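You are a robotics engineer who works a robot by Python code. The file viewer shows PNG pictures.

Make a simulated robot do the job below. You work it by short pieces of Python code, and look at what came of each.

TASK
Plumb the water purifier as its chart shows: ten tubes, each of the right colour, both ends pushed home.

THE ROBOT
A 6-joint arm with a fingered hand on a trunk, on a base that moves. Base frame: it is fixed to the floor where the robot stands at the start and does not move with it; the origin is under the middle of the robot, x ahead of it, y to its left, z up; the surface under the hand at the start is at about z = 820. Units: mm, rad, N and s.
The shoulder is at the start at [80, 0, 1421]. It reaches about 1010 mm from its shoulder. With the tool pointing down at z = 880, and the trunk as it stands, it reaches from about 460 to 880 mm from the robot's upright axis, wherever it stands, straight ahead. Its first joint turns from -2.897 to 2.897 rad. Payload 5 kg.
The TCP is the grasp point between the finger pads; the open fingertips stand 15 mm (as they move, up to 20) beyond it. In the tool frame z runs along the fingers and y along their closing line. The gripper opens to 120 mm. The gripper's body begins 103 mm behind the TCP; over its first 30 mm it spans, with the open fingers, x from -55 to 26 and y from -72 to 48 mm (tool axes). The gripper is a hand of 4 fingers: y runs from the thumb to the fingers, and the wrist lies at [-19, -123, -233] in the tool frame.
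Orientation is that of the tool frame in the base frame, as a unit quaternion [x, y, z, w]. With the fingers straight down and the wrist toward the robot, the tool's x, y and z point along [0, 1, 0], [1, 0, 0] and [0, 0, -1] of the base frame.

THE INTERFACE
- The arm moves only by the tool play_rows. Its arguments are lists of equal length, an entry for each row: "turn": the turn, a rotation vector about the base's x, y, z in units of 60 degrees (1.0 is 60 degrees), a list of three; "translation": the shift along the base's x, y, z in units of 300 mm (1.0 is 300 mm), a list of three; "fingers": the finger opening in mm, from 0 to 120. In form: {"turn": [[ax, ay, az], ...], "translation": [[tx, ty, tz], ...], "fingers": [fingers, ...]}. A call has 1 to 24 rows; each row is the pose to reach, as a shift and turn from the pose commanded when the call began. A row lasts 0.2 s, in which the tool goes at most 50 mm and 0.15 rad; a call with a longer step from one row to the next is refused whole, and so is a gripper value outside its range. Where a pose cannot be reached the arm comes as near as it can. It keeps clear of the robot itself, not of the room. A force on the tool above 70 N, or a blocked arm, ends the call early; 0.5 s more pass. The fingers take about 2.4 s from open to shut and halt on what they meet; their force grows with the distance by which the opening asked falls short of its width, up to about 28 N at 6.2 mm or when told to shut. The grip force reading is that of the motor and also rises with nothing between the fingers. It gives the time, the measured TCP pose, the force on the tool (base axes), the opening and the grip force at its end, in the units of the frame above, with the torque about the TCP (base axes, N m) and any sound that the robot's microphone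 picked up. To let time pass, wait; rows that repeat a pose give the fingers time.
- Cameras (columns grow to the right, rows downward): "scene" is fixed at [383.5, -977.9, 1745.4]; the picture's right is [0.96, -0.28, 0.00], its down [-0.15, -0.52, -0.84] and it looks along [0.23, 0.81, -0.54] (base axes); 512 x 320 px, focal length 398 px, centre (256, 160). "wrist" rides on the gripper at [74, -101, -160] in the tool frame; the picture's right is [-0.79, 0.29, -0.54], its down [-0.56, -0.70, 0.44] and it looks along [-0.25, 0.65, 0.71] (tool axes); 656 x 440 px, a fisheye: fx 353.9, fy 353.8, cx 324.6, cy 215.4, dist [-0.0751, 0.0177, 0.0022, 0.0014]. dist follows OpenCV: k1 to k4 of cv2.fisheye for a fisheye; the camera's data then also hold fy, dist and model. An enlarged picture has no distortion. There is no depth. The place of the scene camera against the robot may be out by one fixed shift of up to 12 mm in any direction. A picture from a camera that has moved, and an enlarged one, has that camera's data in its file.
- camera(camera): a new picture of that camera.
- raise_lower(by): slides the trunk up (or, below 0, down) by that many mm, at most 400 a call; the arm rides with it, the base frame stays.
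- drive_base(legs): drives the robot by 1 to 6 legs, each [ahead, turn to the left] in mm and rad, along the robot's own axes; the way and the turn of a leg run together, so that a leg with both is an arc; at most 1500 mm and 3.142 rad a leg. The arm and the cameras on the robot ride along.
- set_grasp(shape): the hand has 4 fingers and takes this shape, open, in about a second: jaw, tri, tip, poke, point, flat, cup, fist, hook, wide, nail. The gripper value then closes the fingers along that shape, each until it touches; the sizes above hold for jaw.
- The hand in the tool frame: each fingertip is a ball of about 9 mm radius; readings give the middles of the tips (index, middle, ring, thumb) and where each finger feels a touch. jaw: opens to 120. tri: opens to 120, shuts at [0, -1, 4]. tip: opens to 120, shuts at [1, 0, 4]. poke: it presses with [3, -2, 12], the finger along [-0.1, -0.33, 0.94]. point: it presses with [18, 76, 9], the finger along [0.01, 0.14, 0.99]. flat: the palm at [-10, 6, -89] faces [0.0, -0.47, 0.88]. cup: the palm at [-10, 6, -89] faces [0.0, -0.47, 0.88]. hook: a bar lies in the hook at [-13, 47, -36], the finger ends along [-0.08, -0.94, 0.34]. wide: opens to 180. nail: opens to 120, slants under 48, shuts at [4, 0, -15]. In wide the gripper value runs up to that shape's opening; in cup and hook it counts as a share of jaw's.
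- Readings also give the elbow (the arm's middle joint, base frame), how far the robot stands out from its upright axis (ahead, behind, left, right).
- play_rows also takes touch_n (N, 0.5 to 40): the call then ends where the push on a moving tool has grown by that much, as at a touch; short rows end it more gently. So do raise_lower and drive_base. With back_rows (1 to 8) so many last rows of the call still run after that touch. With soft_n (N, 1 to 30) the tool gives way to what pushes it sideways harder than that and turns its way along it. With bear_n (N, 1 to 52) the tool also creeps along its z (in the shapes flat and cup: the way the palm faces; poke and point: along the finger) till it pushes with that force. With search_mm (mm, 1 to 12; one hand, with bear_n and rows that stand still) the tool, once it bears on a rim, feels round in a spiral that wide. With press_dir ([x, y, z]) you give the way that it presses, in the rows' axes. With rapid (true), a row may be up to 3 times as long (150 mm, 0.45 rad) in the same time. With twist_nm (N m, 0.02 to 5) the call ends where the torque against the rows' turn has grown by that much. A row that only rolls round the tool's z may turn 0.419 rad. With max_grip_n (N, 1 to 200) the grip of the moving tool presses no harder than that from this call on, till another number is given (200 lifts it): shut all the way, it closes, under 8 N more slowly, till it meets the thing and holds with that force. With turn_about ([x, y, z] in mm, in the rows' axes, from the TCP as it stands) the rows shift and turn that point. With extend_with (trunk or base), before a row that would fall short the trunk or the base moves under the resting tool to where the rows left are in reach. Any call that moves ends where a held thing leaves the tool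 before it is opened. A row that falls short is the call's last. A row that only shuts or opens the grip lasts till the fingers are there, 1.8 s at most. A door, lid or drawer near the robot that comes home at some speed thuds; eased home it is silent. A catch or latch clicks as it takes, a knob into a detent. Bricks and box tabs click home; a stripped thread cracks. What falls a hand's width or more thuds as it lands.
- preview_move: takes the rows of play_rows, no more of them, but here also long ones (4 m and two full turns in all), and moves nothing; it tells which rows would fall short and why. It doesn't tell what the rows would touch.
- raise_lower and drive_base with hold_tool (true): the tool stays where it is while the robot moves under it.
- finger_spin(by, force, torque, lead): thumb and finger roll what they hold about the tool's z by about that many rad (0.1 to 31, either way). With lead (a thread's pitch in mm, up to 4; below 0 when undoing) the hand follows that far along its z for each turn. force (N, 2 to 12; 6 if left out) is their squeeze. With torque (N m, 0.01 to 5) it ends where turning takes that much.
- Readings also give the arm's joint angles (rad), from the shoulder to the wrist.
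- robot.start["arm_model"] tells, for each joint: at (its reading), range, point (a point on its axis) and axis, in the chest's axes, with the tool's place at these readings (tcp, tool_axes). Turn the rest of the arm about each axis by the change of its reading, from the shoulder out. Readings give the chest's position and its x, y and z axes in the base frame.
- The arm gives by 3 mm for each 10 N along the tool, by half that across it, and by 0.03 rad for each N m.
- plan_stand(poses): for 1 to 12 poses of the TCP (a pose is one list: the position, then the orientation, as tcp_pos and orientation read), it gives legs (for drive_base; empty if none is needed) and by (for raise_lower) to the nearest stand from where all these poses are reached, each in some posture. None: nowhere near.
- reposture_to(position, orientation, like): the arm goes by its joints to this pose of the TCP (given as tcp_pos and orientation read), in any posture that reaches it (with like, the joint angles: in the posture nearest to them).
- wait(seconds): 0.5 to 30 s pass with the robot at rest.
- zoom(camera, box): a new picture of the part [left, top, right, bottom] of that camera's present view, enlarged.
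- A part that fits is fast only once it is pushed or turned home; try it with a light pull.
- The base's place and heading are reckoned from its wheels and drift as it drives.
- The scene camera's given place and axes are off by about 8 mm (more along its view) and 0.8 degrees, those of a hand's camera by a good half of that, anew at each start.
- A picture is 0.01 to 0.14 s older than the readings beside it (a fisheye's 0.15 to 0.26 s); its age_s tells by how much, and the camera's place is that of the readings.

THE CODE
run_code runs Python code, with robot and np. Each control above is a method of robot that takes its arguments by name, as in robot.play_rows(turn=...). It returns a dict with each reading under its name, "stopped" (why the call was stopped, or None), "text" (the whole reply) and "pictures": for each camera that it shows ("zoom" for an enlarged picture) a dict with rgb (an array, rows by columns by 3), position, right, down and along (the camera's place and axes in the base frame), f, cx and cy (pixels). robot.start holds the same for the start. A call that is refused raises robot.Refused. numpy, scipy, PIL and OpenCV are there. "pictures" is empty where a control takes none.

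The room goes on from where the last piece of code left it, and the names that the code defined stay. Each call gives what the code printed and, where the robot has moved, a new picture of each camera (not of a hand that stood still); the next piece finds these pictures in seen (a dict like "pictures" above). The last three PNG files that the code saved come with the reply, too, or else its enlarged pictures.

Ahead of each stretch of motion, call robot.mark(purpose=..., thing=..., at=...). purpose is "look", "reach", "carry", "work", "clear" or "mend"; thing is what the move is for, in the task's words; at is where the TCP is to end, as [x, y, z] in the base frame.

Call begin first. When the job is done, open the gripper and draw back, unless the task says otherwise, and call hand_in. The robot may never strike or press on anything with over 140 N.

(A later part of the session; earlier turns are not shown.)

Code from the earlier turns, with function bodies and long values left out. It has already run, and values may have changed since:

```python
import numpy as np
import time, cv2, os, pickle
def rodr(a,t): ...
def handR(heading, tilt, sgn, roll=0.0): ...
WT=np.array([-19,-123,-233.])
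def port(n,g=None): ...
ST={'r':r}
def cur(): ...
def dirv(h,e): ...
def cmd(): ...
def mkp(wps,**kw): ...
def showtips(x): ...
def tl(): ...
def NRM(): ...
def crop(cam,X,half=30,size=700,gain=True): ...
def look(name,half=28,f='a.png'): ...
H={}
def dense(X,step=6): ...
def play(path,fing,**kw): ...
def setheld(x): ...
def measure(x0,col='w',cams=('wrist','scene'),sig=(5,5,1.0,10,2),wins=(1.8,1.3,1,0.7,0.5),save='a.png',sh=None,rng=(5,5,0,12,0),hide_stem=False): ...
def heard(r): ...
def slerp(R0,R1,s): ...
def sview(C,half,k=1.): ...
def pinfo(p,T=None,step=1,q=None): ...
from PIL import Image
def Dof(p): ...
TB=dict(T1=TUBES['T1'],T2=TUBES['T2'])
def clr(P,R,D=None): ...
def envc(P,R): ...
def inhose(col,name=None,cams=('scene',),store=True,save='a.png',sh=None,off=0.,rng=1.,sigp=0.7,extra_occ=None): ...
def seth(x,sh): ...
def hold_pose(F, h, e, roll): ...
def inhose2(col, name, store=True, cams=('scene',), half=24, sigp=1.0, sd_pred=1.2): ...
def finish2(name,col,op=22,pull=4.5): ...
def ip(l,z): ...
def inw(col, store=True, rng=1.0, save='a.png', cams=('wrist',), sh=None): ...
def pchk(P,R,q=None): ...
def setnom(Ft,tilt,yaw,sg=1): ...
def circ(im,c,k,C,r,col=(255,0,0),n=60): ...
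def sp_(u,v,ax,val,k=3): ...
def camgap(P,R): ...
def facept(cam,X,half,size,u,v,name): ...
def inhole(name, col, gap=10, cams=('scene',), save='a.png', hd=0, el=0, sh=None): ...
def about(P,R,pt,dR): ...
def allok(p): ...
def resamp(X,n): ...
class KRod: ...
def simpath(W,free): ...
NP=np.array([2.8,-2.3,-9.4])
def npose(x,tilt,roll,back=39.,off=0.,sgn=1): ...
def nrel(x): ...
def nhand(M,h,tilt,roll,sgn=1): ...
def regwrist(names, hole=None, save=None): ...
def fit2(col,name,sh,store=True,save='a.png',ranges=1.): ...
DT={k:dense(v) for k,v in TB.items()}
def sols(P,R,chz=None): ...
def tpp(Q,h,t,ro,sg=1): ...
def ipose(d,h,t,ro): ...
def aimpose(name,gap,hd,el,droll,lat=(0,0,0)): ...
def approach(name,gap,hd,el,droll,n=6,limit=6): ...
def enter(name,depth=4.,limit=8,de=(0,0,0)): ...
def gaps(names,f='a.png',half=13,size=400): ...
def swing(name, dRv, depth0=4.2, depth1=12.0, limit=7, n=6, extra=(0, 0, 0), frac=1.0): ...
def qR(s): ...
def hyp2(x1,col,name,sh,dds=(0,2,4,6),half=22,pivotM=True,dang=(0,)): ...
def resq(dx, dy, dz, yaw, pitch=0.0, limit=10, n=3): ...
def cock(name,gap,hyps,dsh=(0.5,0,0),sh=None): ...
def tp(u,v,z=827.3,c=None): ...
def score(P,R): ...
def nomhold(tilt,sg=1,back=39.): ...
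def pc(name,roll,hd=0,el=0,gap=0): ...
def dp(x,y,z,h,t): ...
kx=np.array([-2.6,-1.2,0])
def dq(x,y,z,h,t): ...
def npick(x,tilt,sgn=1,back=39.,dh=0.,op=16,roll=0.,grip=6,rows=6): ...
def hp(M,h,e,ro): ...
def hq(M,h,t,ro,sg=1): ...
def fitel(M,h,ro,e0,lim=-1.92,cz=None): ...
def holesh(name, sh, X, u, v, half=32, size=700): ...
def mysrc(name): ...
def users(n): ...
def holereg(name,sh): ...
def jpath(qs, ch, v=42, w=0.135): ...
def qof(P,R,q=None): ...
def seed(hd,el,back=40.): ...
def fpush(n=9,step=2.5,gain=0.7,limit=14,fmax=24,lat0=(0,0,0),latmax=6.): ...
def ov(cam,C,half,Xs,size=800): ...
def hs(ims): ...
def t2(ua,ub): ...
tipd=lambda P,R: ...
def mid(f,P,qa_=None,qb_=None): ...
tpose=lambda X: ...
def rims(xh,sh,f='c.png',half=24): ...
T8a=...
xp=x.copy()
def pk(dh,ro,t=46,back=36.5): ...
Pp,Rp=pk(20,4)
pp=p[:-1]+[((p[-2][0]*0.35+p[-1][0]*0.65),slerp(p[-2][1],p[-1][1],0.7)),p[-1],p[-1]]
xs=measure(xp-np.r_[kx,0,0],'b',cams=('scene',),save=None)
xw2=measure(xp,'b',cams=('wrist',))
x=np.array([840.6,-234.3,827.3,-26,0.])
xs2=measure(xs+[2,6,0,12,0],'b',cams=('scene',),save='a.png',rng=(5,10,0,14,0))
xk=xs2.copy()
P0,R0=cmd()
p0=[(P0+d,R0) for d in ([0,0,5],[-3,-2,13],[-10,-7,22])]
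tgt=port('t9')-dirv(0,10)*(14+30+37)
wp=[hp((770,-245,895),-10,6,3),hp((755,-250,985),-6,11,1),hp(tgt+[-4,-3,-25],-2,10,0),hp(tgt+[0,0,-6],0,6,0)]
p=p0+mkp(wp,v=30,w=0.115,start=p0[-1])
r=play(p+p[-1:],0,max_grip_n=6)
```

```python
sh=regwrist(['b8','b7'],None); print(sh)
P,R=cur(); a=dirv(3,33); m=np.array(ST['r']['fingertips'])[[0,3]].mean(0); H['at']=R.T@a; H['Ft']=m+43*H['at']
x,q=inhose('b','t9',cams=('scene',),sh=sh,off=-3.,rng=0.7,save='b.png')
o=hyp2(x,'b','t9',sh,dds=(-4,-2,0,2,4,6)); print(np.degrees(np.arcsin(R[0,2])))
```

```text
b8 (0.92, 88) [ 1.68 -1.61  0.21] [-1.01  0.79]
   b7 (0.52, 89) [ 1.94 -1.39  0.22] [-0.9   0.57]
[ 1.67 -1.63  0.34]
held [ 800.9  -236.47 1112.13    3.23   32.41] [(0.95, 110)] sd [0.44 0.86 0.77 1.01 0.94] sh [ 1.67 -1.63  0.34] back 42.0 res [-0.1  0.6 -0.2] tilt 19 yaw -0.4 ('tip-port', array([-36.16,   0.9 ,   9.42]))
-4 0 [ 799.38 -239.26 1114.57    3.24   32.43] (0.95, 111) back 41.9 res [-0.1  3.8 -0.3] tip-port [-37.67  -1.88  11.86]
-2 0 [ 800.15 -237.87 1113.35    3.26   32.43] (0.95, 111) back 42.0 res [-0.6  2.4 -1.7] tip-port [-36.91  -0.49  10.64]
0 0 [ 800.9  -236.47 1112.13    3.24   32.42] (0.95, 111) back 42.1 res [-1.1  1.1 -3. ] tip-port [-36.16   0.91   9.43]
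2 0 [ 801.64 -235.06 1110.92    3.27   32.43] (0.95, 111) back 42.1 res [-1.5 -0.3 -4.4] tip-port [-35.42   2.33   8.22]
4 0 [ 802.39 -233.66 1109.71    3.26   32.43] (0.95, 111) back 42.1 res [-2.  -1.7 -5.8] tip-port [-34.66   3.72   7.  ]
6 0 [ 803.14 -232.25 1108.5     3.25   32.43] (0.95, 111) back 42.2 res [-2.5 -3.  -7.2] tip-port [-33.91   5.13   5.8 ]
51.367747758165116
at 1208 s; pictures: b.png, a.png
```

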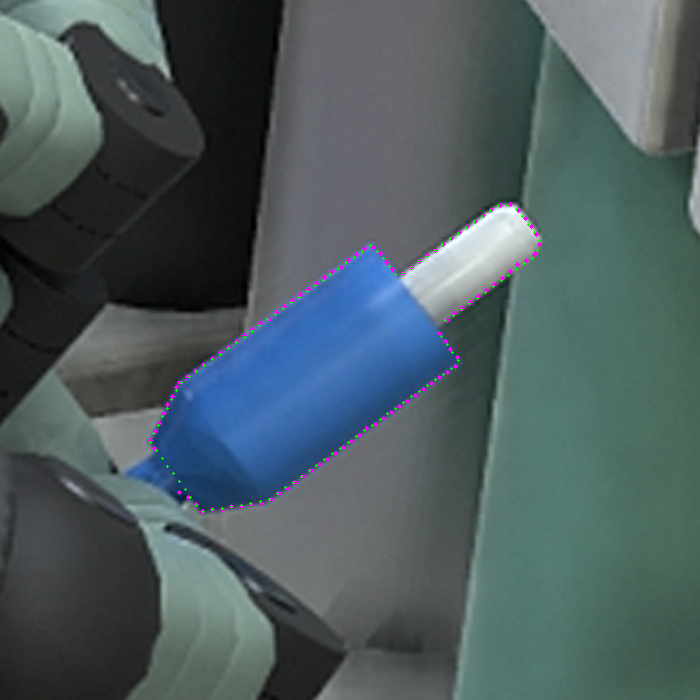

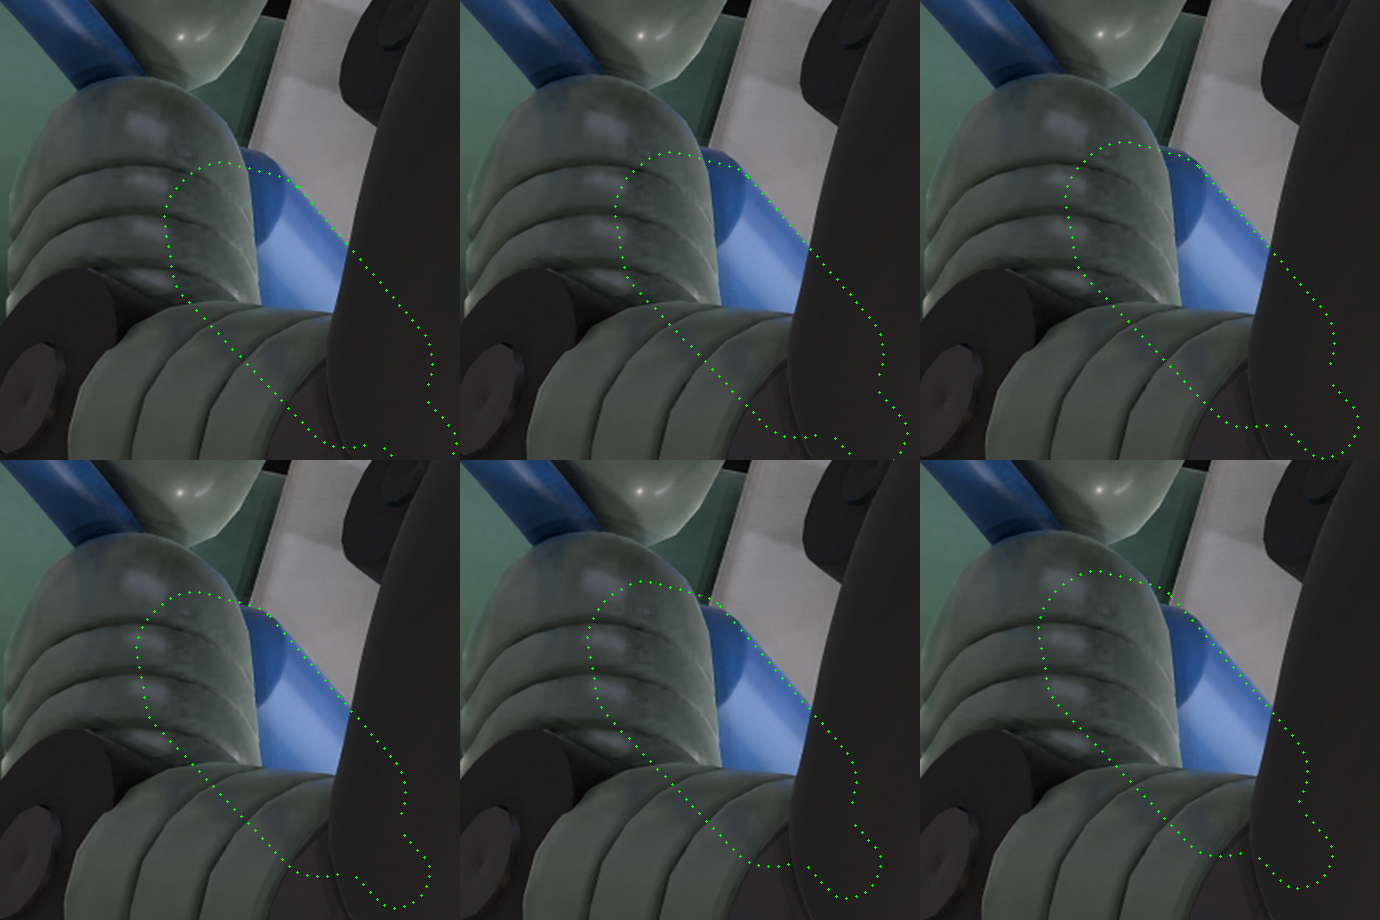

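```python
x=o[2]*0.35+o[3]*0.65; seth(x,sh)
robot.mark(purpose='work',thing='last blue tube end into TANK IN',at=[820,-234,1100])
P1,R1=aimpose('t9',4.2,1,16,0); print(pchk(P1,R1),np.degrees(np.arcsin(R1[0,2])))
approach('t9',4.2,1,16,0,n=8)
x,sh_=inhose2('b','t9',store=False); look('t9',20,'b.png')
```

```text
[ 802. -234. 1089.] tubes [558, 405, 525, 251, 388, 98, 260, 167, 27] env 21  [ 0.54  1.15  0.9   0.9  -1.82 -2.  ] D 706 35.08215316547376
 path ok True cam 198.8 tubes [560, 406, 526, 252, 388, 100, 260, 168, 28]
   idx [5.2, 9.1, -13.8] thb [2.7, -11.6, -16.2] touch None None gap 0.0 grip 3.8
None [0.5, -0.5, -0.7] []
pred [ 831.15 -236.93 1104.93    1.14   16.23] 
fit  [ 832.38 -237.37 1105.55    1.54   18.94] [(0.83, 82)] sd [0.5  0.82 0.72 1.01 0.97] sh [0.34 1.35 2.52] tip-port [-3.26 -0.3  -0.07]
at 1210 s; pictures: scene, wrist, a.png, b.png
```

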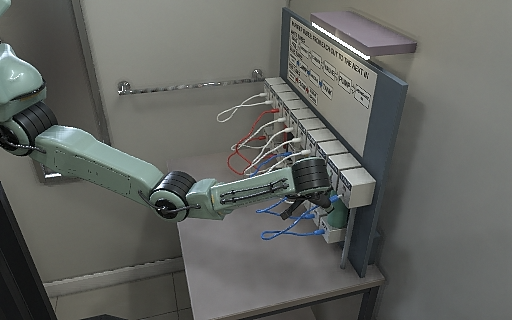

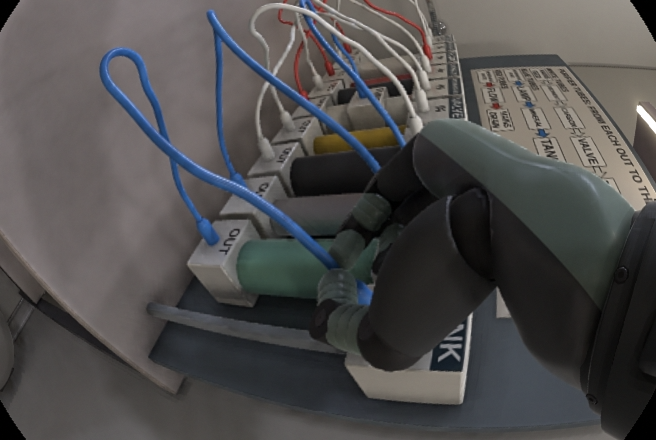

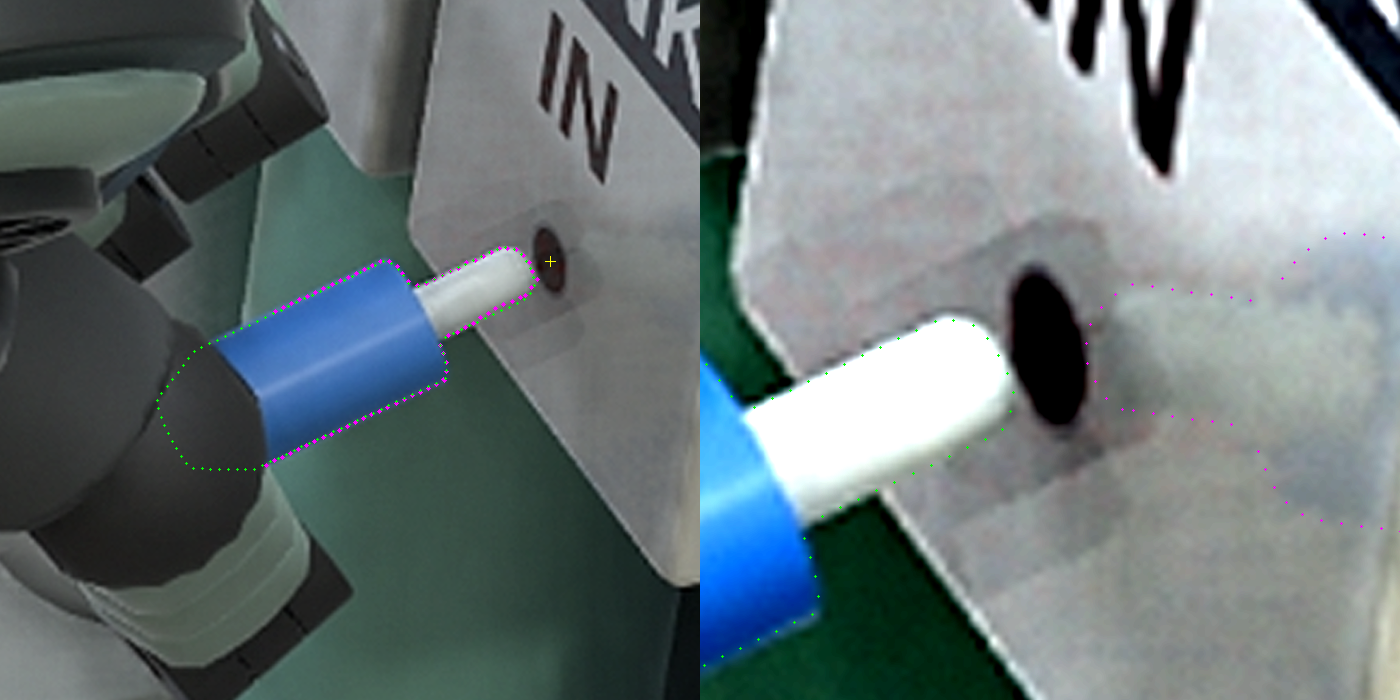

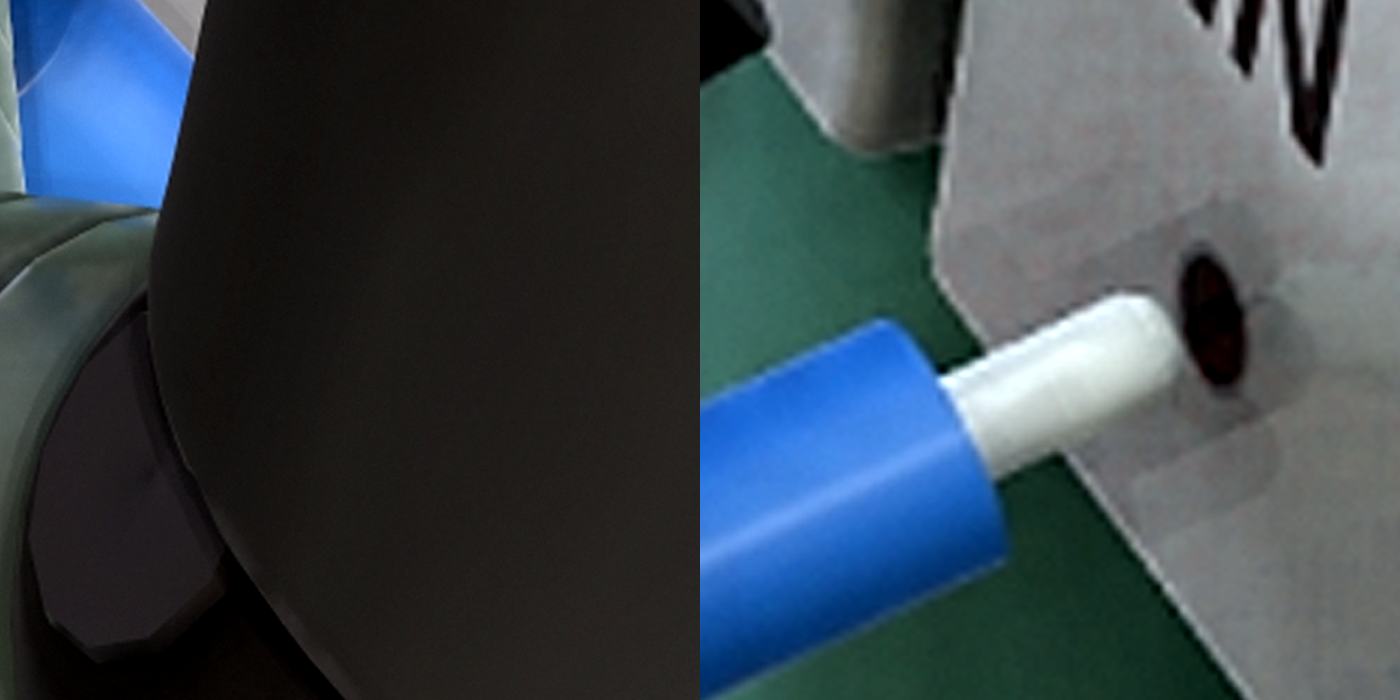

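```python
seth(x,sh_)
enter('t9',3.8,limit=7,de=(-0.3,-0.55,0.5))
x=inhole('t9','b',gap=11,cams=('scene',),hd=1,el=18); look('t9',22,'b.png')
```

```text
idx [5.2, 9.1, -13.8] thb [2.7, -11.6, -16.2] touch None None gap 0.0 grip 6.5
None [-3.0, -0.5, -0.8] []
in hole [ 837.54 -237.09 1106.09    0.76   18.78] [(0.65, 79)] sd [0.59 0.58 0.43 2.54 2.51] gap 11.2
at 1211 s; pictures: scene, wrist, a.png, b.png
```

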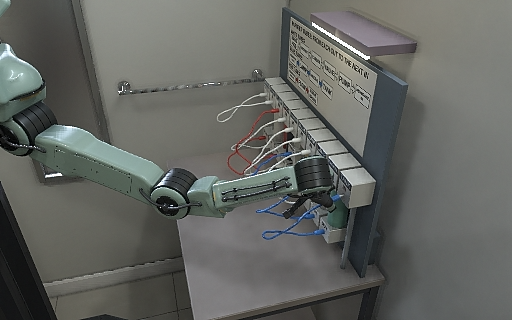

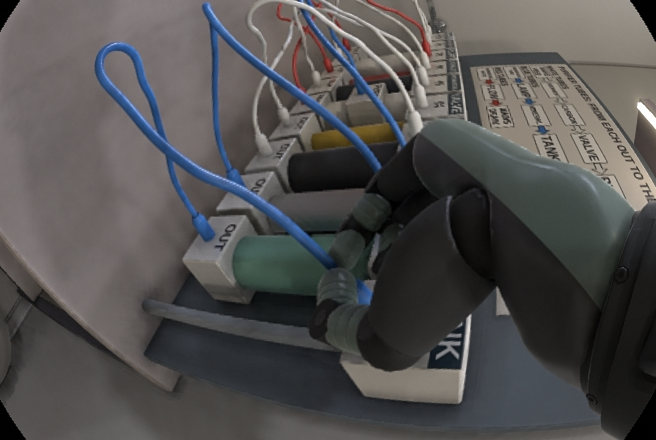

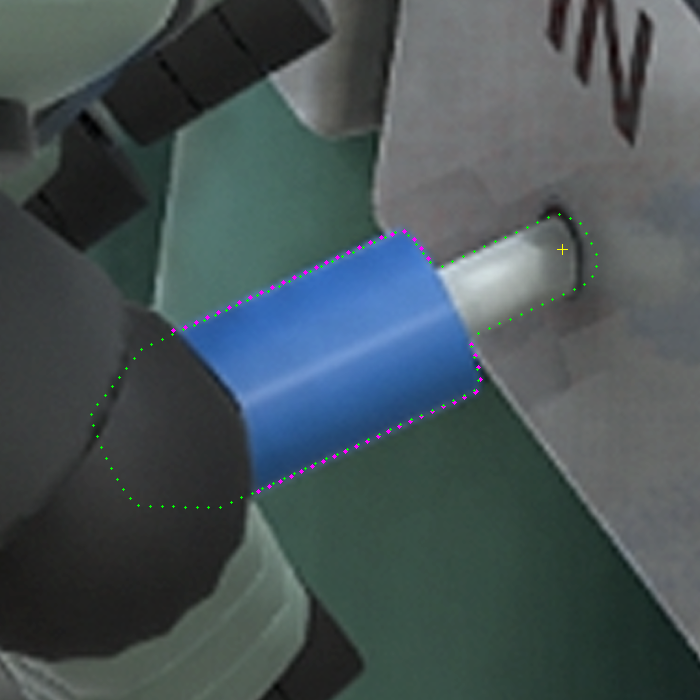

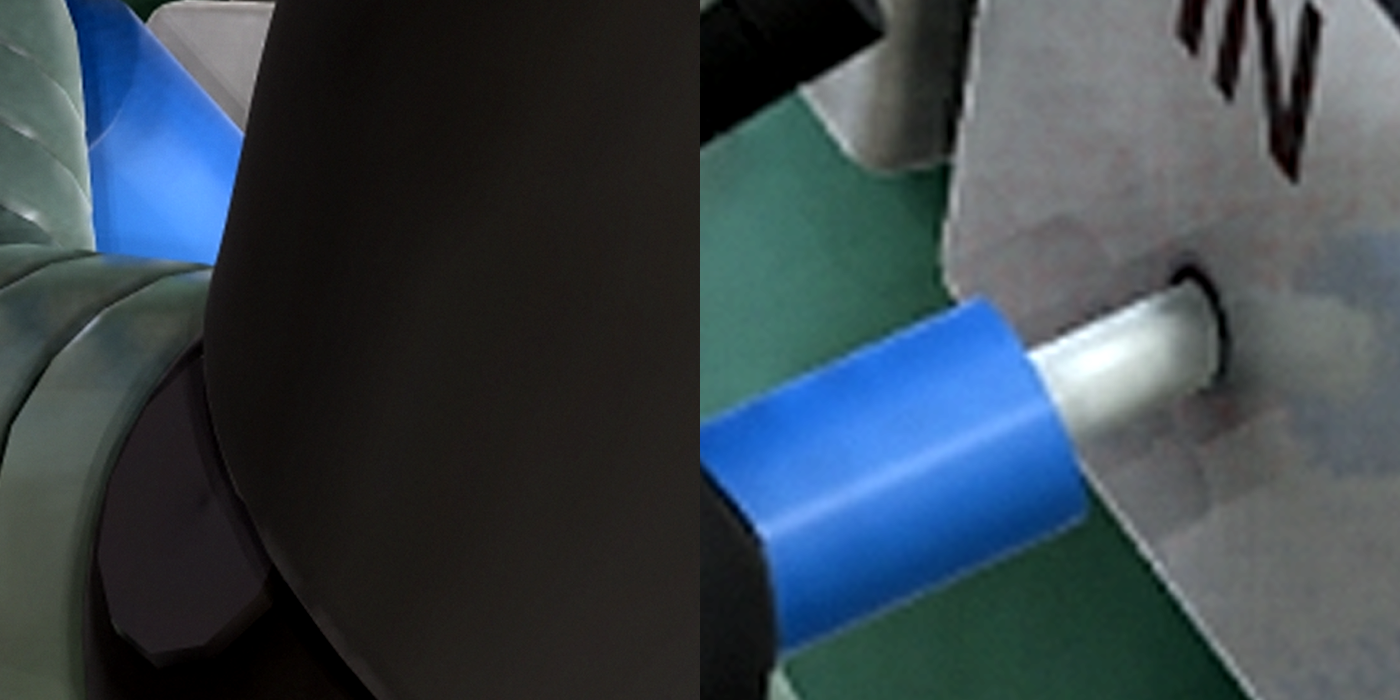

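```python
swing('t9',[0,-7,0],3.8,8.0,n=8,frac=0.86)
P,R=cur(); print(np.degrees(np.arcsin(R[0,2])),envc(P,R),'pinch',P+R@NP-port('t9'))
x=inhole('t9','b',gap=8,cams=('scene',),hd=0,el=1)
```

```text
ok True cam [193.0, 194.4, 195.6, 196.8, 197.9, 198.9, 198.7, 198.7] shift [ 0.    1.19 15.16] 1.240650268564384
   idx [4.8, 7.7, -14.4] thb [3.9, -10.7, -16.0] touch None None gap 0.0 grip 7.3
None [-4.2, -0.5, -2.1] []
42.27944918942679 18 pinch [-46.42   0.15  -3.66]
in hole [ 838.87 -236.74 1110.3     0.43   -0.71] [(0.74, 76)] sd [0.58 0.52 0.45 2.43 2.15] gap 9.8
at 1213 s; pictures: scene, wrist, a.png
```

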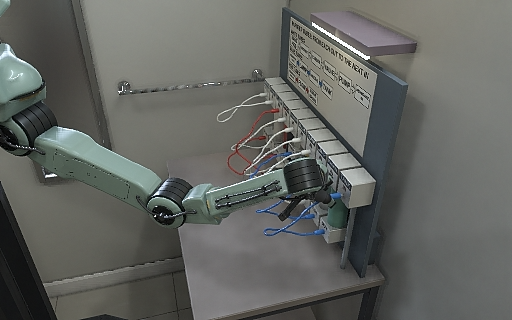

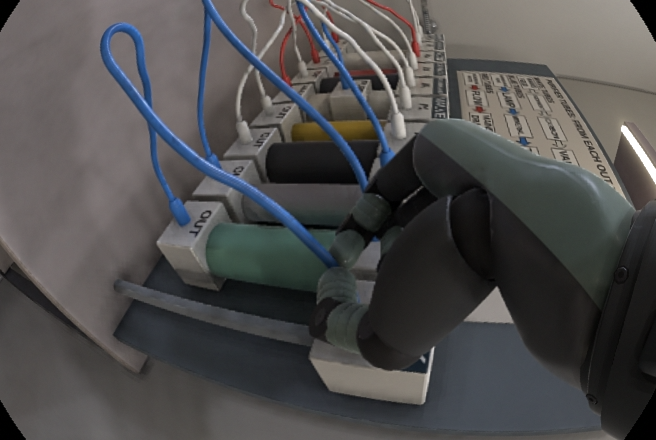

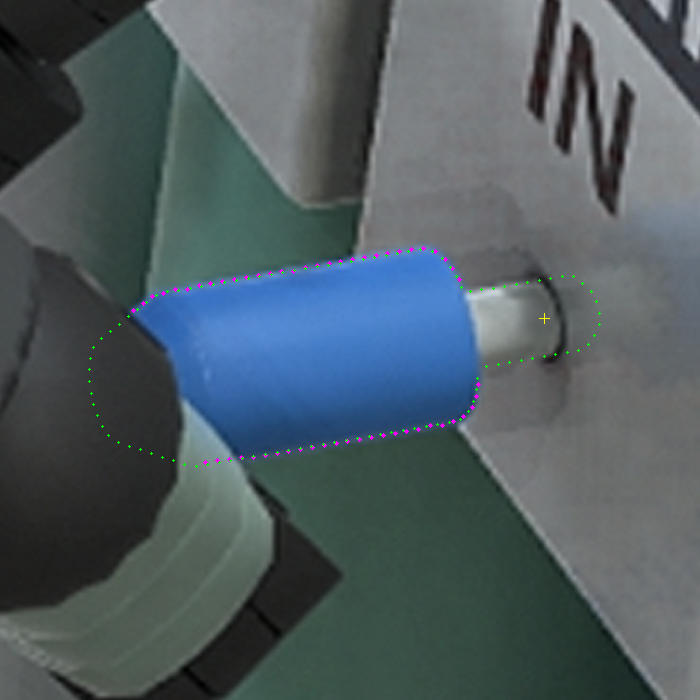

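```python
s=fpush(n=10,gain=0.6); print(s); tl(); P,R=cur(); print(envc(P,R),ST['r'].get('touch'))
x=inhole('t9','b',gap=1,cams=('scene',),hd=0,el=0)
```

```text
0 [ 0.8 -0.7 -0.3] [-4.4 -0.4 -1.1] tips 18.5 [] 
  1 [ 2.   0.2 -1.1] [-5.9 -0.8 -1.3] tips 18.1 [] 
  2 [ 4.7 -2.5  0. ] [-7.7 -0.1 -1.4] tips 18.1 [] 
  3 [ 4.5 -1.9 -1.7] [-12.3  -0.9  -1.3] tips 18.7 [] 
  4 [ 7.  -2.5 -2.1] [-13.7  -0.1  -0.5] tips 18.9 [] 
  5 [10.3 -1.5 -3.4] [-13.   -0.5  -0.6] tips 18.4 ['heard: snap'] 
  6 [10.6 -1.7 -3.3] [-14.2   1.1   0.6] tips 18.6 [] 
True
   idx [5.8, 6.9, -16.0] thb [3.5, -11.5, -16.6] touch None [-1.4, -5.9, -8.2] gap 1.0 grip 13.4
8 [None, None, None, [-1.4, -5.9, -8.2]]
in hole [ 848.27 -236.97 1109.84    2.92    2.23] [(0.7, 77)] sd [0.39 0.31 0.27 2.56 2.43] gap 0.4
at 1216 s; pictures: scene, wrist, a.png
```

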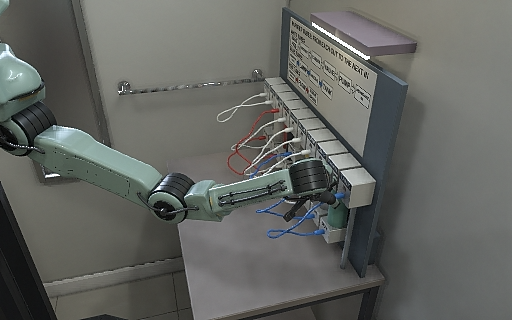

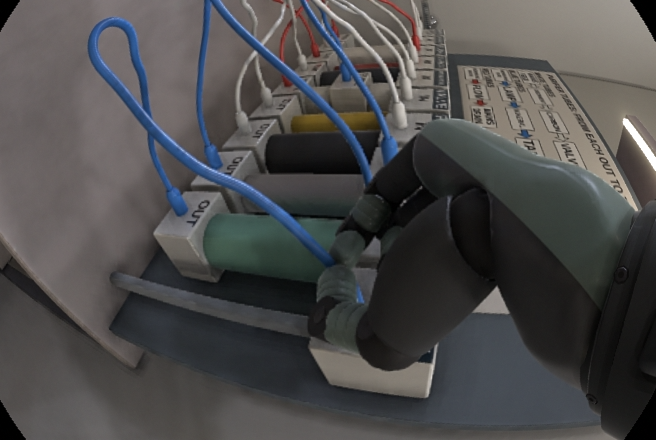

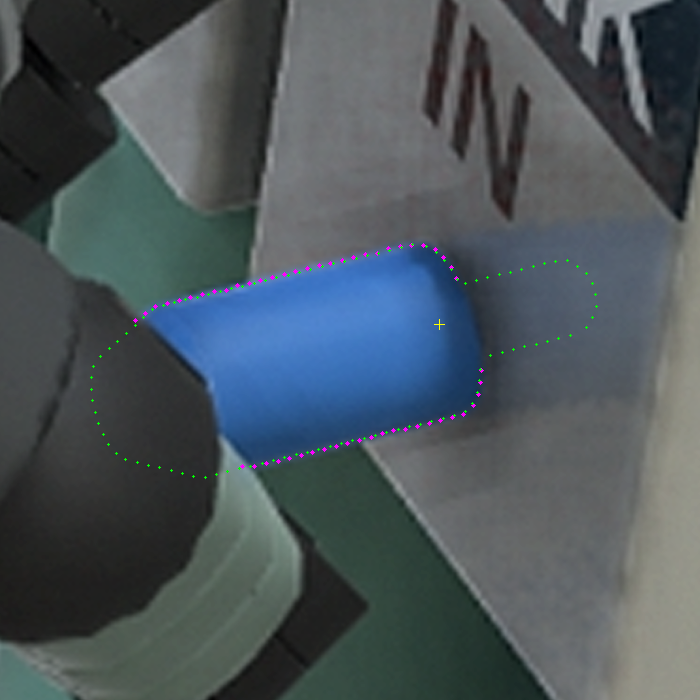

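```python
r=finish2('t9','b',op=22,pull=7.5)
print({k:np.round(v).astype(int).tolist() for k,v in TB.items() if k in('T1','T2','T10','T9')})
ims=[]
for n in ('b0','b1','b2','t0','t1','t2','t3','t9'):
    im=np.ascontiguousarray(crop('scene',port(n)-[12,0,0],28,400)); cv2.putText(im,n,(8,26),0,0.9,(255,255,0),2); ims.append(im)
Image.fromarray(np.vstack([np.hstack(ims[:4]),np.hstack(ims[4:])])).save('a.png')
Image.fromarray(sview((760,380,950),200)).save('b.png')
```

```text
pull [2.75, 0.02, 2.52] [-5.4  0.1  0.2]
   idx [3.5, 21.4, -14.3] thb [3.1, -21.7, -16.0] touch None None gap 22.6 grip 0.1
 F [-0.1, -0.8, -0.5]
{'T1': [[846, 379, 1110], [816, 379, 1110], [796, 380, 1108], [776, 381, 1106], [756, 382, 1103], [737, 384, 1099], [718, 387, 1092], [701, 390, 1083], [683, 393, 1073], [666, 395, 1063], [650, 397, 1052], [637, 399, 1037], [639, 405, 1019], [656, 412, 1011], [675, 418, 1016], [690, 422, 1028], [703, 427, 1043], [715, 431, 1058], [728, 436, 1073], [743, 441, 1085], [759, 446, 1096], [777, 451, 1103], [797, 454, 1108], [816, 456, 1111], [846, 456, 1110]], 'T2': [[846, 379, 910], [816, 379, 910], [797, 376, 913], [780, 368, 918], [764, 358, 925], [748, 349, 933], [733, 339, 941], [718, 329, 950], [703, 320, 958], [686, 312, 965], [670, 302, 971], [658, 288, 977], [655, 270, 983], [665, 257, 993], [681, 255, 1003], [697, 254, 1015], [712, 250, 1028], [724, 244, 1042], [737, 239, 1056], [751, 237, 1070], [766, 236, 1083], [781, 232, 1095], [798, 227, 1104], [817, 225, 1110], [847, 225, 1110]], 'T10': [[846, 456, 910], [816, 456, 910], [765, 452, 897], [715, 440, 868], [680, 420, 850], [665, 385, 838], [675, 340, 830], [695, 315, 835], [735, 308, 872], [775, 303, 902], [816, 302, 910], [846, 302, 910]], 'T9': [[847, 148, 910], [816, 148, 910], [775, 160, 908],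 [730, 195, 935], [690, 235, 965], [675, 255, 1000], [700, 275, 1040], [745, 292, 1075], [790, 300, 1103], [817, 302, 1110], [847, 302, 1110]]}
at 1219 s; pictures: scene, wrist, a.png, b.png
```

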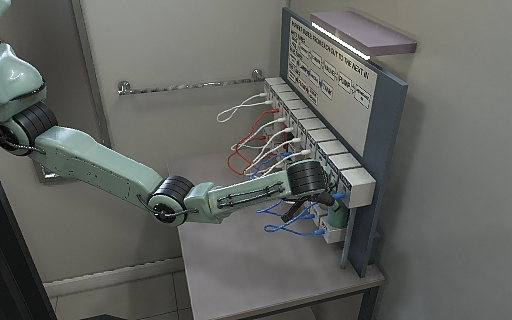

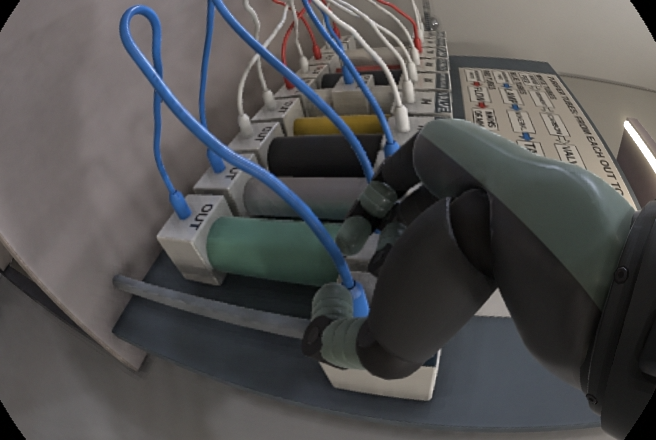

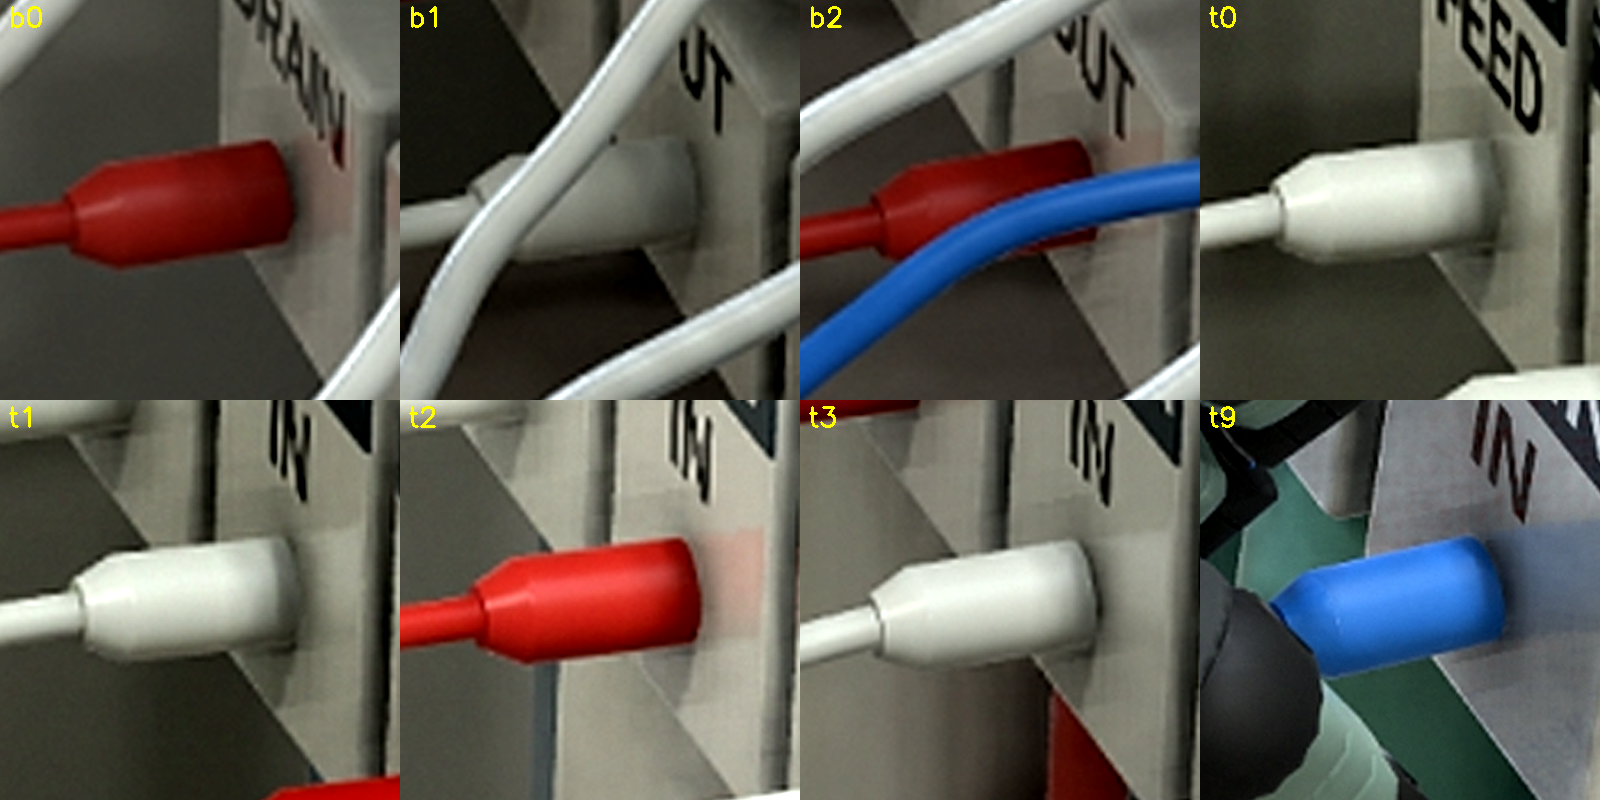

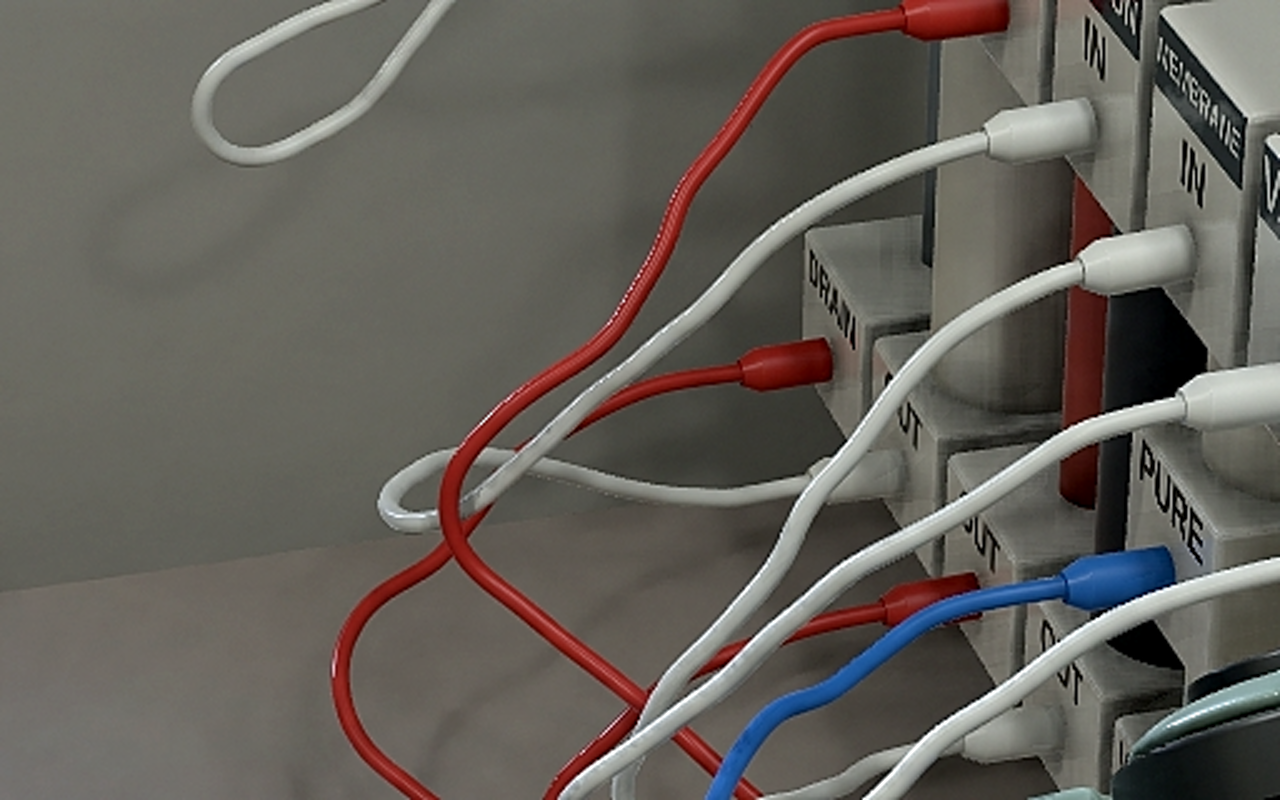

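```python
def plugpts(n): return port(n)-np.linspace(0,30,7)[:,None]*NRM()
OB={k:DT[k] for k in ('T1','T2','T9')}; OB['T10']=DT['T10'][np.linalg.norm(DT['T10']-port('b0'),axis=1)>75]
res=[]
for sg in (1,-1):
  for t in (20,30,40,50,60,70):
    for ro in range(-120,121,15):
      for hd in (0,):
        nomhold(t,sg,36); P,R=hold_pose(port('b0'),hd,0,ro); e=envc(P,R); c=clr(P,R,OB)
        if e<5 or min(c)<0: continue
        for cz in (1297,1200):
            D=np.linalg.norm(P+R@WT-[80,0,cz])
            if D>750: continue
            s=sols(P,R,cz)
            if s: print(sg,t,ro,'env',e,c,'cz',cz,'D %.0f'%D,(P+R@WT).round(),s[:2]); break
```

```text
-1 60 -45 env 32 [1, 51, 117, 24] cz 1297 D 747 [ 627.  463. 1088.] [[-0.7, 1.1, 0.42, -0.47, -0.85, -1.4, 88]]
-1 70 -60 env 32 [7, 59, 115, 23] cz 1200 D 726 [ 607.  480. 1063.] [[-0.74, 1.05, 0.73, -0.54, -1.1, -1.74, 78]]
at 1219 s; pictures: none, as the robot has not moved
```

```python
res=[]; Mb=port('b0')-[37,0,0]
for sg in (1,-1):
  for t in range(20,91,10):
    for ro in range(-150,151,15):
      for yw in (-15,0,15):
        R=handR(0,t,sg,ro); ny=R[:,1]; ax=np.cross(ny,[1,0,0]); R=rodr(ax/np.linalg.norm(ax),np.radians(yw))@R; P=Mb-R@NP; w=P+R@WT
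        if np.hypot(w[0]-80,w[1])>745 or w[2]<890: continue
        e=envc(P,R); c=clr(P,R,OB)
        if e<5 or min(c)<-3: continue
        for cz in (1297,1230,1160):
            D=np.linalg.norm(w-[80,0,cz])
            if D>742: continue
            s=[a for a in sols(P,R,cz) if a[-1]>15]
            if s: res.append((min(c),sg,t,ro,yw,e,c,cz,round(D),w.round().tolist(),s[:1])); break
for a in sorted(res,key=lambda a:-a[0])[:30]: print(a)
```

```text
(24, -1, 60, -45, 15, 26, [36, 53, 164, 24], 1160, 730, [601.0, 500.0, 1052.0], [[-0.76, 1.11, 0.68, -0.69, -1.1, -1.26, 65]])
(23, -1, 70, -60, 15, 31, [51, 60, 155, 23], 1160, 729, [582.0, 508.0, 1014.0], [[-0.79, 1.05, 0.69, -0.86, -1.05, -1.47, 81]])
(23, -1, 70, -45, 15, 31, [29, 52, 151, 23], 1230, 724, [582.0, 479.0, 1024.0], [[-0.76, 0.94, 0.75, -0.79, -0.89, -1.25, 97]])
(22, -1, 80, -45, 15, 30, [26, 50, 140, 22], 1297, 733, [569.0, 456.0, 996.0], [[-0.75, 0.85, 0.65, -1.02, -0.63, -1.09, 121]])
(21, -1, 80, -60, 15, 29, [40, 58, 135, 21], 1230, 724, [569.0, 478.0, 993.0], [[-0.78, 0.9, 0.75, -0.92, -0.84, -1.48, 117]])
(16, -1, 90, -15, 0, 26, [16, 29, 68, 16], 1297, 697, [585.0, 345.0, 962.0], [[-0.6, 0.63, 0.97, 0.15, -0.19, -1.94, 88]])
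(15, 1, 90, 150, 15, 30, [31, 41, 137, 15], 1297, 721, [562.0, 416.0, 958.0], [[-0.71, 0.73, 0.78, -1.23, -0.39, -0.78, 84]])
(15, -1, 80, -30, 15, 30, [15, 42, 143, 21], 1297, 721, [569.0, 434.0, 993.0], [[-0.73, 0.78, 0.78, -0.95, -0.54, -0.95, 118]])
(15, -1, 90, -30, 15, 30, [31, 41, 137, 15], 1297, 721, [562.0, 416.0, 958.0], [[-0.71, 0.73, 0.78, -1.23, -0.39, -0.78, 84]])
(14, 1, 90, 135, 15, 29, [32, 48, 129, 14], 1297, 725, [562.0, 430.0, 967.0], [[-0.73, 0.76, 0.74, -1.12, -0.49, -1.12, 92]])
(14, -1, 80, -75, 15, 21, [46, 65, 137, 14], 1230, 740, [569.0, 499.0, 984.0], [[-0.8, 0.98, 0.55, -1.07, -0.89, -1.54, 106]])
(14, -1, 80, 15, 15, 11, [14, 34, 108, 15], 1297, 709, [569.0, 382.0, 953.0], [[-0.66, 0.66, 0.88, -1.52, -0.25, 0.31, 78]])
(14, -1, 90, -45, 15, 29, [32, 48, 129, 14], 1297, 725, [562.0, 430.0, 967.0], [[-0.73, 0.76, 0.74, -1.12, -0.49, -1.12, 92]])
(14, -1, 90, -15, 15, 14, [31, 36, 131, 14], 1297, 720, [562.0, 405.0, 946.0], [[-0.7, 0.71, 0.78, -1.5, -0.33, -0.28, 72]])
(13, -1, 70, 45, 15, 19, [26, 31, 79, 13], 1297, 708, [582.0, 342.0, 933.0], [[-0.6, 0.63, 0.89, -2.44, -0.17, 1.79, 59]])
(10, -1, 60, -30, 15, 23, [10, 45, 147, 23], 1297, 736, [601.0, 462.0, 1058.0], [[-0.73, 0.96, 0.61, -0.67, -0.77, -0.97, 97]])
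(10, -1, 80, 0, 0, 25, [10, 17, 54, 22], 1297, 694, [592.0, 336.0, 970.0], [[-0.58, 0.63, 1.0, 0.36, -0.21, -1.83, 96]])
(9, -1, 50, -30, 15, 14, [9, 46, 148, 24], 1230, 735, [626.0, 471.0, 1087.0], [[-0.71, 1.09, 0.63, -0.5, -1.01, -1.04, 81]])
(9, -1, 80, -15, 15, 30, [9, 36, 126, 21], 1297, 712, [569.0, 413.0, 984.0], [[-0.7, 0.73, 0.86, -0.95, -0.43, -0.72, 109]])
(8, -1, 70, -30, 15, 30, [8, 44, 146, 22], 1297, 726, [582.0, 449.0, 1026.0], [[-0.73, 0.86, 0.73, -0.78, -0.67, -0.99, 122]])
(8, -1, 80, 0, 15, 25, [8, 33, 114, 19], 1297, 708, [569.0, 396.0, 970.0], [[-0.68, 0.69, 0.89, -1.1, -0.32, -0.35, 96]])
(7, 1, 90, 120, 15, 21, [35, 56, 115, 7], 1297, 732, [562.0, 446.0, 972.0], [[-0.75, 0.81, 0.66, -1.12, -0.58, -1.35, 97]])
(7, -1, 60, 60, 15, 23, [31, 7, 58, 14], 1230, 682, [601.0, 308.0, 915.0], [[-0.53, 0.6, 1.07, -0.9, 0.07, 0.58, 41]])
(7, -1, 70, -60, 0, 33, [7, 59, 116, 22], 1230, 731, [606.0, 480.0, 1063.0], [[-0.74, 1.04, 0.67, -0.56, -1.04, -1.69, 78]])
(7, -1, 70, 30, 15, 28, [7, 35, 75, 17], 1297, 699, [582.0, 352.0, 962.0], [[-0.61, 0.63, 0.96, -1.04, -0.14, 0.17, 87]])
(7, -1, 70, 60, 15, 14, [29, 30, 94, 7], 1297, 723, [582.0, 340.0, 903.0], [[-0.6, 0.65, 0.76, -2.77, -0.39, 2.35, 28]])
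(7, -1, 90, -60, 15, 21, [35, 56, 115, 7], 1297, 732, [562.0, 446.0, 972.0], [[-0.75, 0.81, 0.66, -1.12, -0.58, -1.35, 97]])
(6, -1, 80, -90, 15, 13, [32, 64, 145, 6], 1160, 736, [569.0, 516.0, 971.0], [[-0.81, 1.03, 0.61, -1.07, -1.05, -1.85, 88]])
(6, -1, 80, -75, 0, 33, [6, 64, 107, 12], 1230, 729, [592.0, 483.0, 1042.0], [[-0.76, 0.99, 0.69, -0.65, -1.04, -1.93, 84]])
(3, 1, 80, 150, 15, 16, [49, 39, 132, 3], 1297, 727, [561.0, 397.0, 924.0], [[-0.69, 0.7, 0.72, -1.82, -0.29, -0.31, 50]])
at 1219 s; pictures: none, as the robot has not moved
```

```python
a,ca,ka=ov('scene',(740,400,960),210,[TB['T1'],TB['T10'],TB['T2']],1300); Image.fromarray(a).save('b.png')
def b0R(t,ro,yw):
    R=handR(0,t,-1,ro); ax=np.cross(R[:,1],[1,0,0]); return rodr(ax/np.linalg.norm(ax),np.radians(yw))@R
for t,ro,yw in ((80,-45,15),(85,-38,15),(82,-40,12),(78,-42,12),(85,-45,10)):
    R=b0R(t,ro,yw); P=Mb-R@NP; print(t,ro,yw,clr(P,R,OB),envc(P,R),Dof([(P,R)]).round(),sols(P,R)[:1],R.round(2).tolist())
print(ST['r']['joint angles'])
```

```text
80 -45 15 [26, 50, 140, 22] 30 733.0 [[-0.75, 0.85, 0.65, -1.02, -0.63, -1.09, 121]] [[-0.17, 0.26, 0.95], [-0.66, 0.68, -0.3], [-0.73, -0.68, 0.06]]
85 -38 15 [25, 45, 141, 22] 30 724.0 [[-0.73, 0.78, 0.75, -1.05, -0.52, -1.02, 104]] [[-0.08, 0.26, 0.96], [-0.6, 0.76, -0.26], [-0.8, -0.59, 0.09]]
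82 -40 12 [13, 46, 131, 22] 31 720.0 [[-0.73, 0.79, 0.78, -0.85, -0.57, -1.22, 122]] [[-0.14, 0.21, 0.97], [-0.61, 0.75, -0.25], [-0.78, -0.63, 0.03]]
78 -42 12 [13, 48, 133, 23] 31 726.0 [[-0.74, 0.83, 0.73, -0.84, -0.64, -1.22, 132]] [[-0.2, 0.21, 0.96], [-0.62, 0.73, -0.29], [-0.76, -0.65, -0.02]]
85 -45 10 [11, 48, 117, 19] 31 717.0 [[-0.72, 0.77, 0.81, -0.79, -0.57, -1.4, 121]] [[-0.09, 0.17, 0.98], [-0.69, 0.7, -0.18], [-0.72, -0.7, 0.06]]
[0.546, 1.112, 0.0, 0.962, 0.951, -1.744, -2.058]
at 1219 s; pictures: b.png
```

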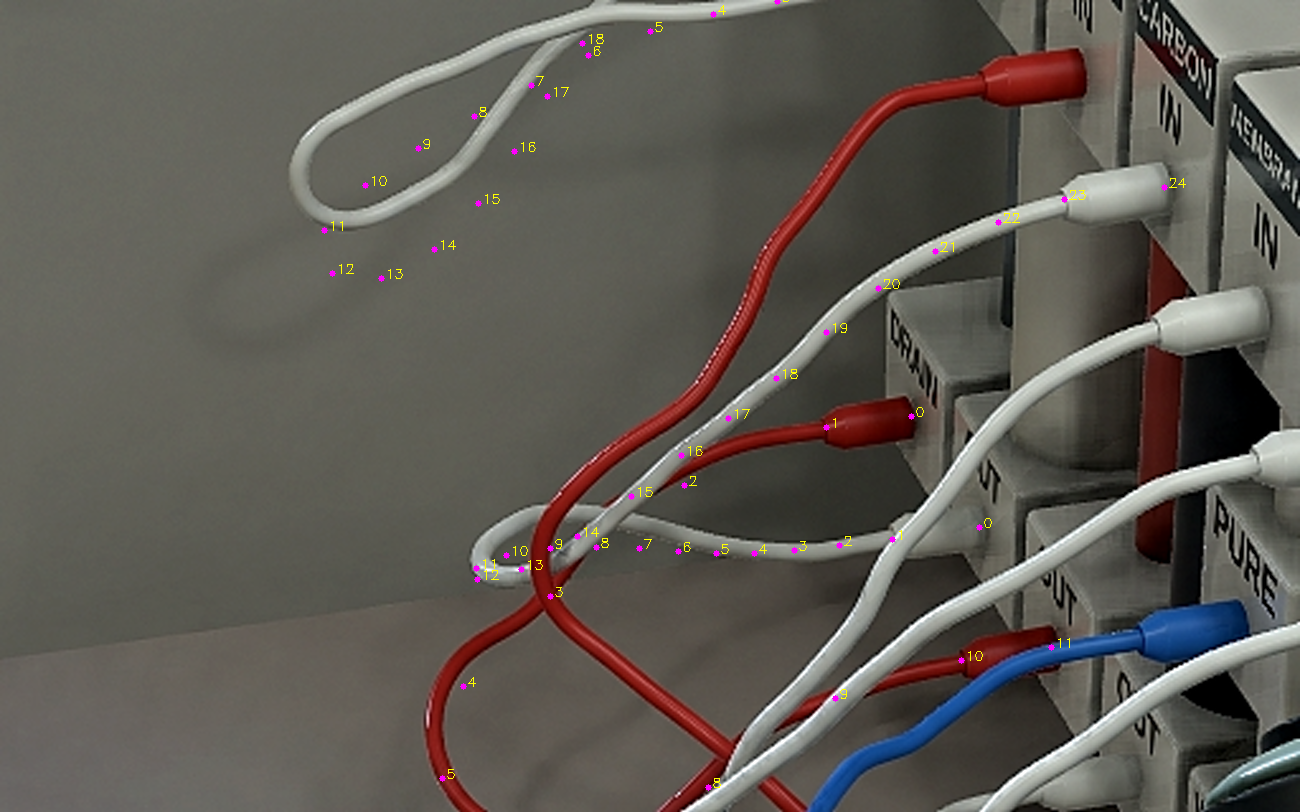

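```python
T8=np.array([(847,-160,910),(817,-160,910),(760,-160,918),(700,-165,945),(655,-175,975),(640,-200,995),(665,-220,1015),(720,-228,1055),(780,-235,1098),(817,-237,1110),(847,-237,1110)],float); TB['T8']=T8; DT['T8']=dense(T8)
T1=TB['T1'].copy(); w_=np.clip((816-T1[:,0])/170,0,1); T1[:,2]+=24*w_; T1[:,0]-=8*w_; TB['T1']=T1; DT['T1']=dense(T1); OB['T1']=DT['T1']; ALL=np.vstack(list(DT.values()))
Rb=b0R(82,-40,12); P0,R0=cmd()
p1=[(P0-R0[:,2]*10+[0,0,6],R0),(P0-R0[:,2]*32+[0,0,22],R0)]
wp=[(np.array([690,-200,1150.]),slerp(R0,Rb,0.15)),(np.array([625,0,1120.]),slerp(R0,Rb,0.4)),(np.array([590,300,1050.]),slerp(R0,Rb,0.8)),(np.array([590,470,965.]),Rb),(np.array([700,478,950.]),Rb)]
p=p1+mkp(wp,v=46,start=p1[-1]); print(len(p),allok(p),Dof(p)); pinfo(p,TB,2)
```

```text
25 True 693.5799792448398
0  [ 810. -237. 1111.] [ 0.55  1.11  1.    0.96 -1.77 -2.03] arm 181 env 19 T8 2
2  [ 783. -233. 1144.] [ 0.57  1.09  1.17  0.99 -1.85 -1.93] arm 219 env 55 
4  [ 711. -205. 1148.] [ 0.59  0.9   1.62  1.03 -1.97 -1.8 ] arm 205 env 127 
6  [ 669. -136. 1140.] [ 0.51  0.74  1.97  0.99 -2.   -1.72] arm 162 env 171 
8  [ 642.  -52. 1128.] [ 0.35  0.61  2.23  0.84 -1.99 -1.69] arm 134 env 200 
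10  [ 621.   32. 1112.] [ 0.12  0.48  2.4   0.59 -1.95 -1.72] arm 124 env 224 
12  [ 611.  117. 1093.] [-0.18  0.37  2.45  0.27 -1.82 -1.78] arm 140 env 238 
14  [ 601.  203. 1073.] [-0.48  0.29  2.4  -0.05 -1.64 -1.79] arm 170 env 230 
16  [ 592.  288. 1051.] [-0.73  0.28  2.25 -0.33 -1.46 -1.73] arm 189 env 201 
18  [ 590.  369. 1016.] [-0.9   0.3   2.02 -0.55 -1.29 -1.61] arm 194 env 159 
20  [593. 446. 977.] [-1.01  0.37  1.72 -0.74 -1.14 -1.45] arm 133 env 112 
22  [653. 475. 956.] [-0.95  0.49  1.45 -0.77 -0.99 -1.39] arm 112 env 89 
24  [700. 478. 950.] [-0.89  0.57  1.3  -0.76 -0.89 -1.38] arm 112 env 83
at 1219 s; pictures: none, as the robot has not moved
```

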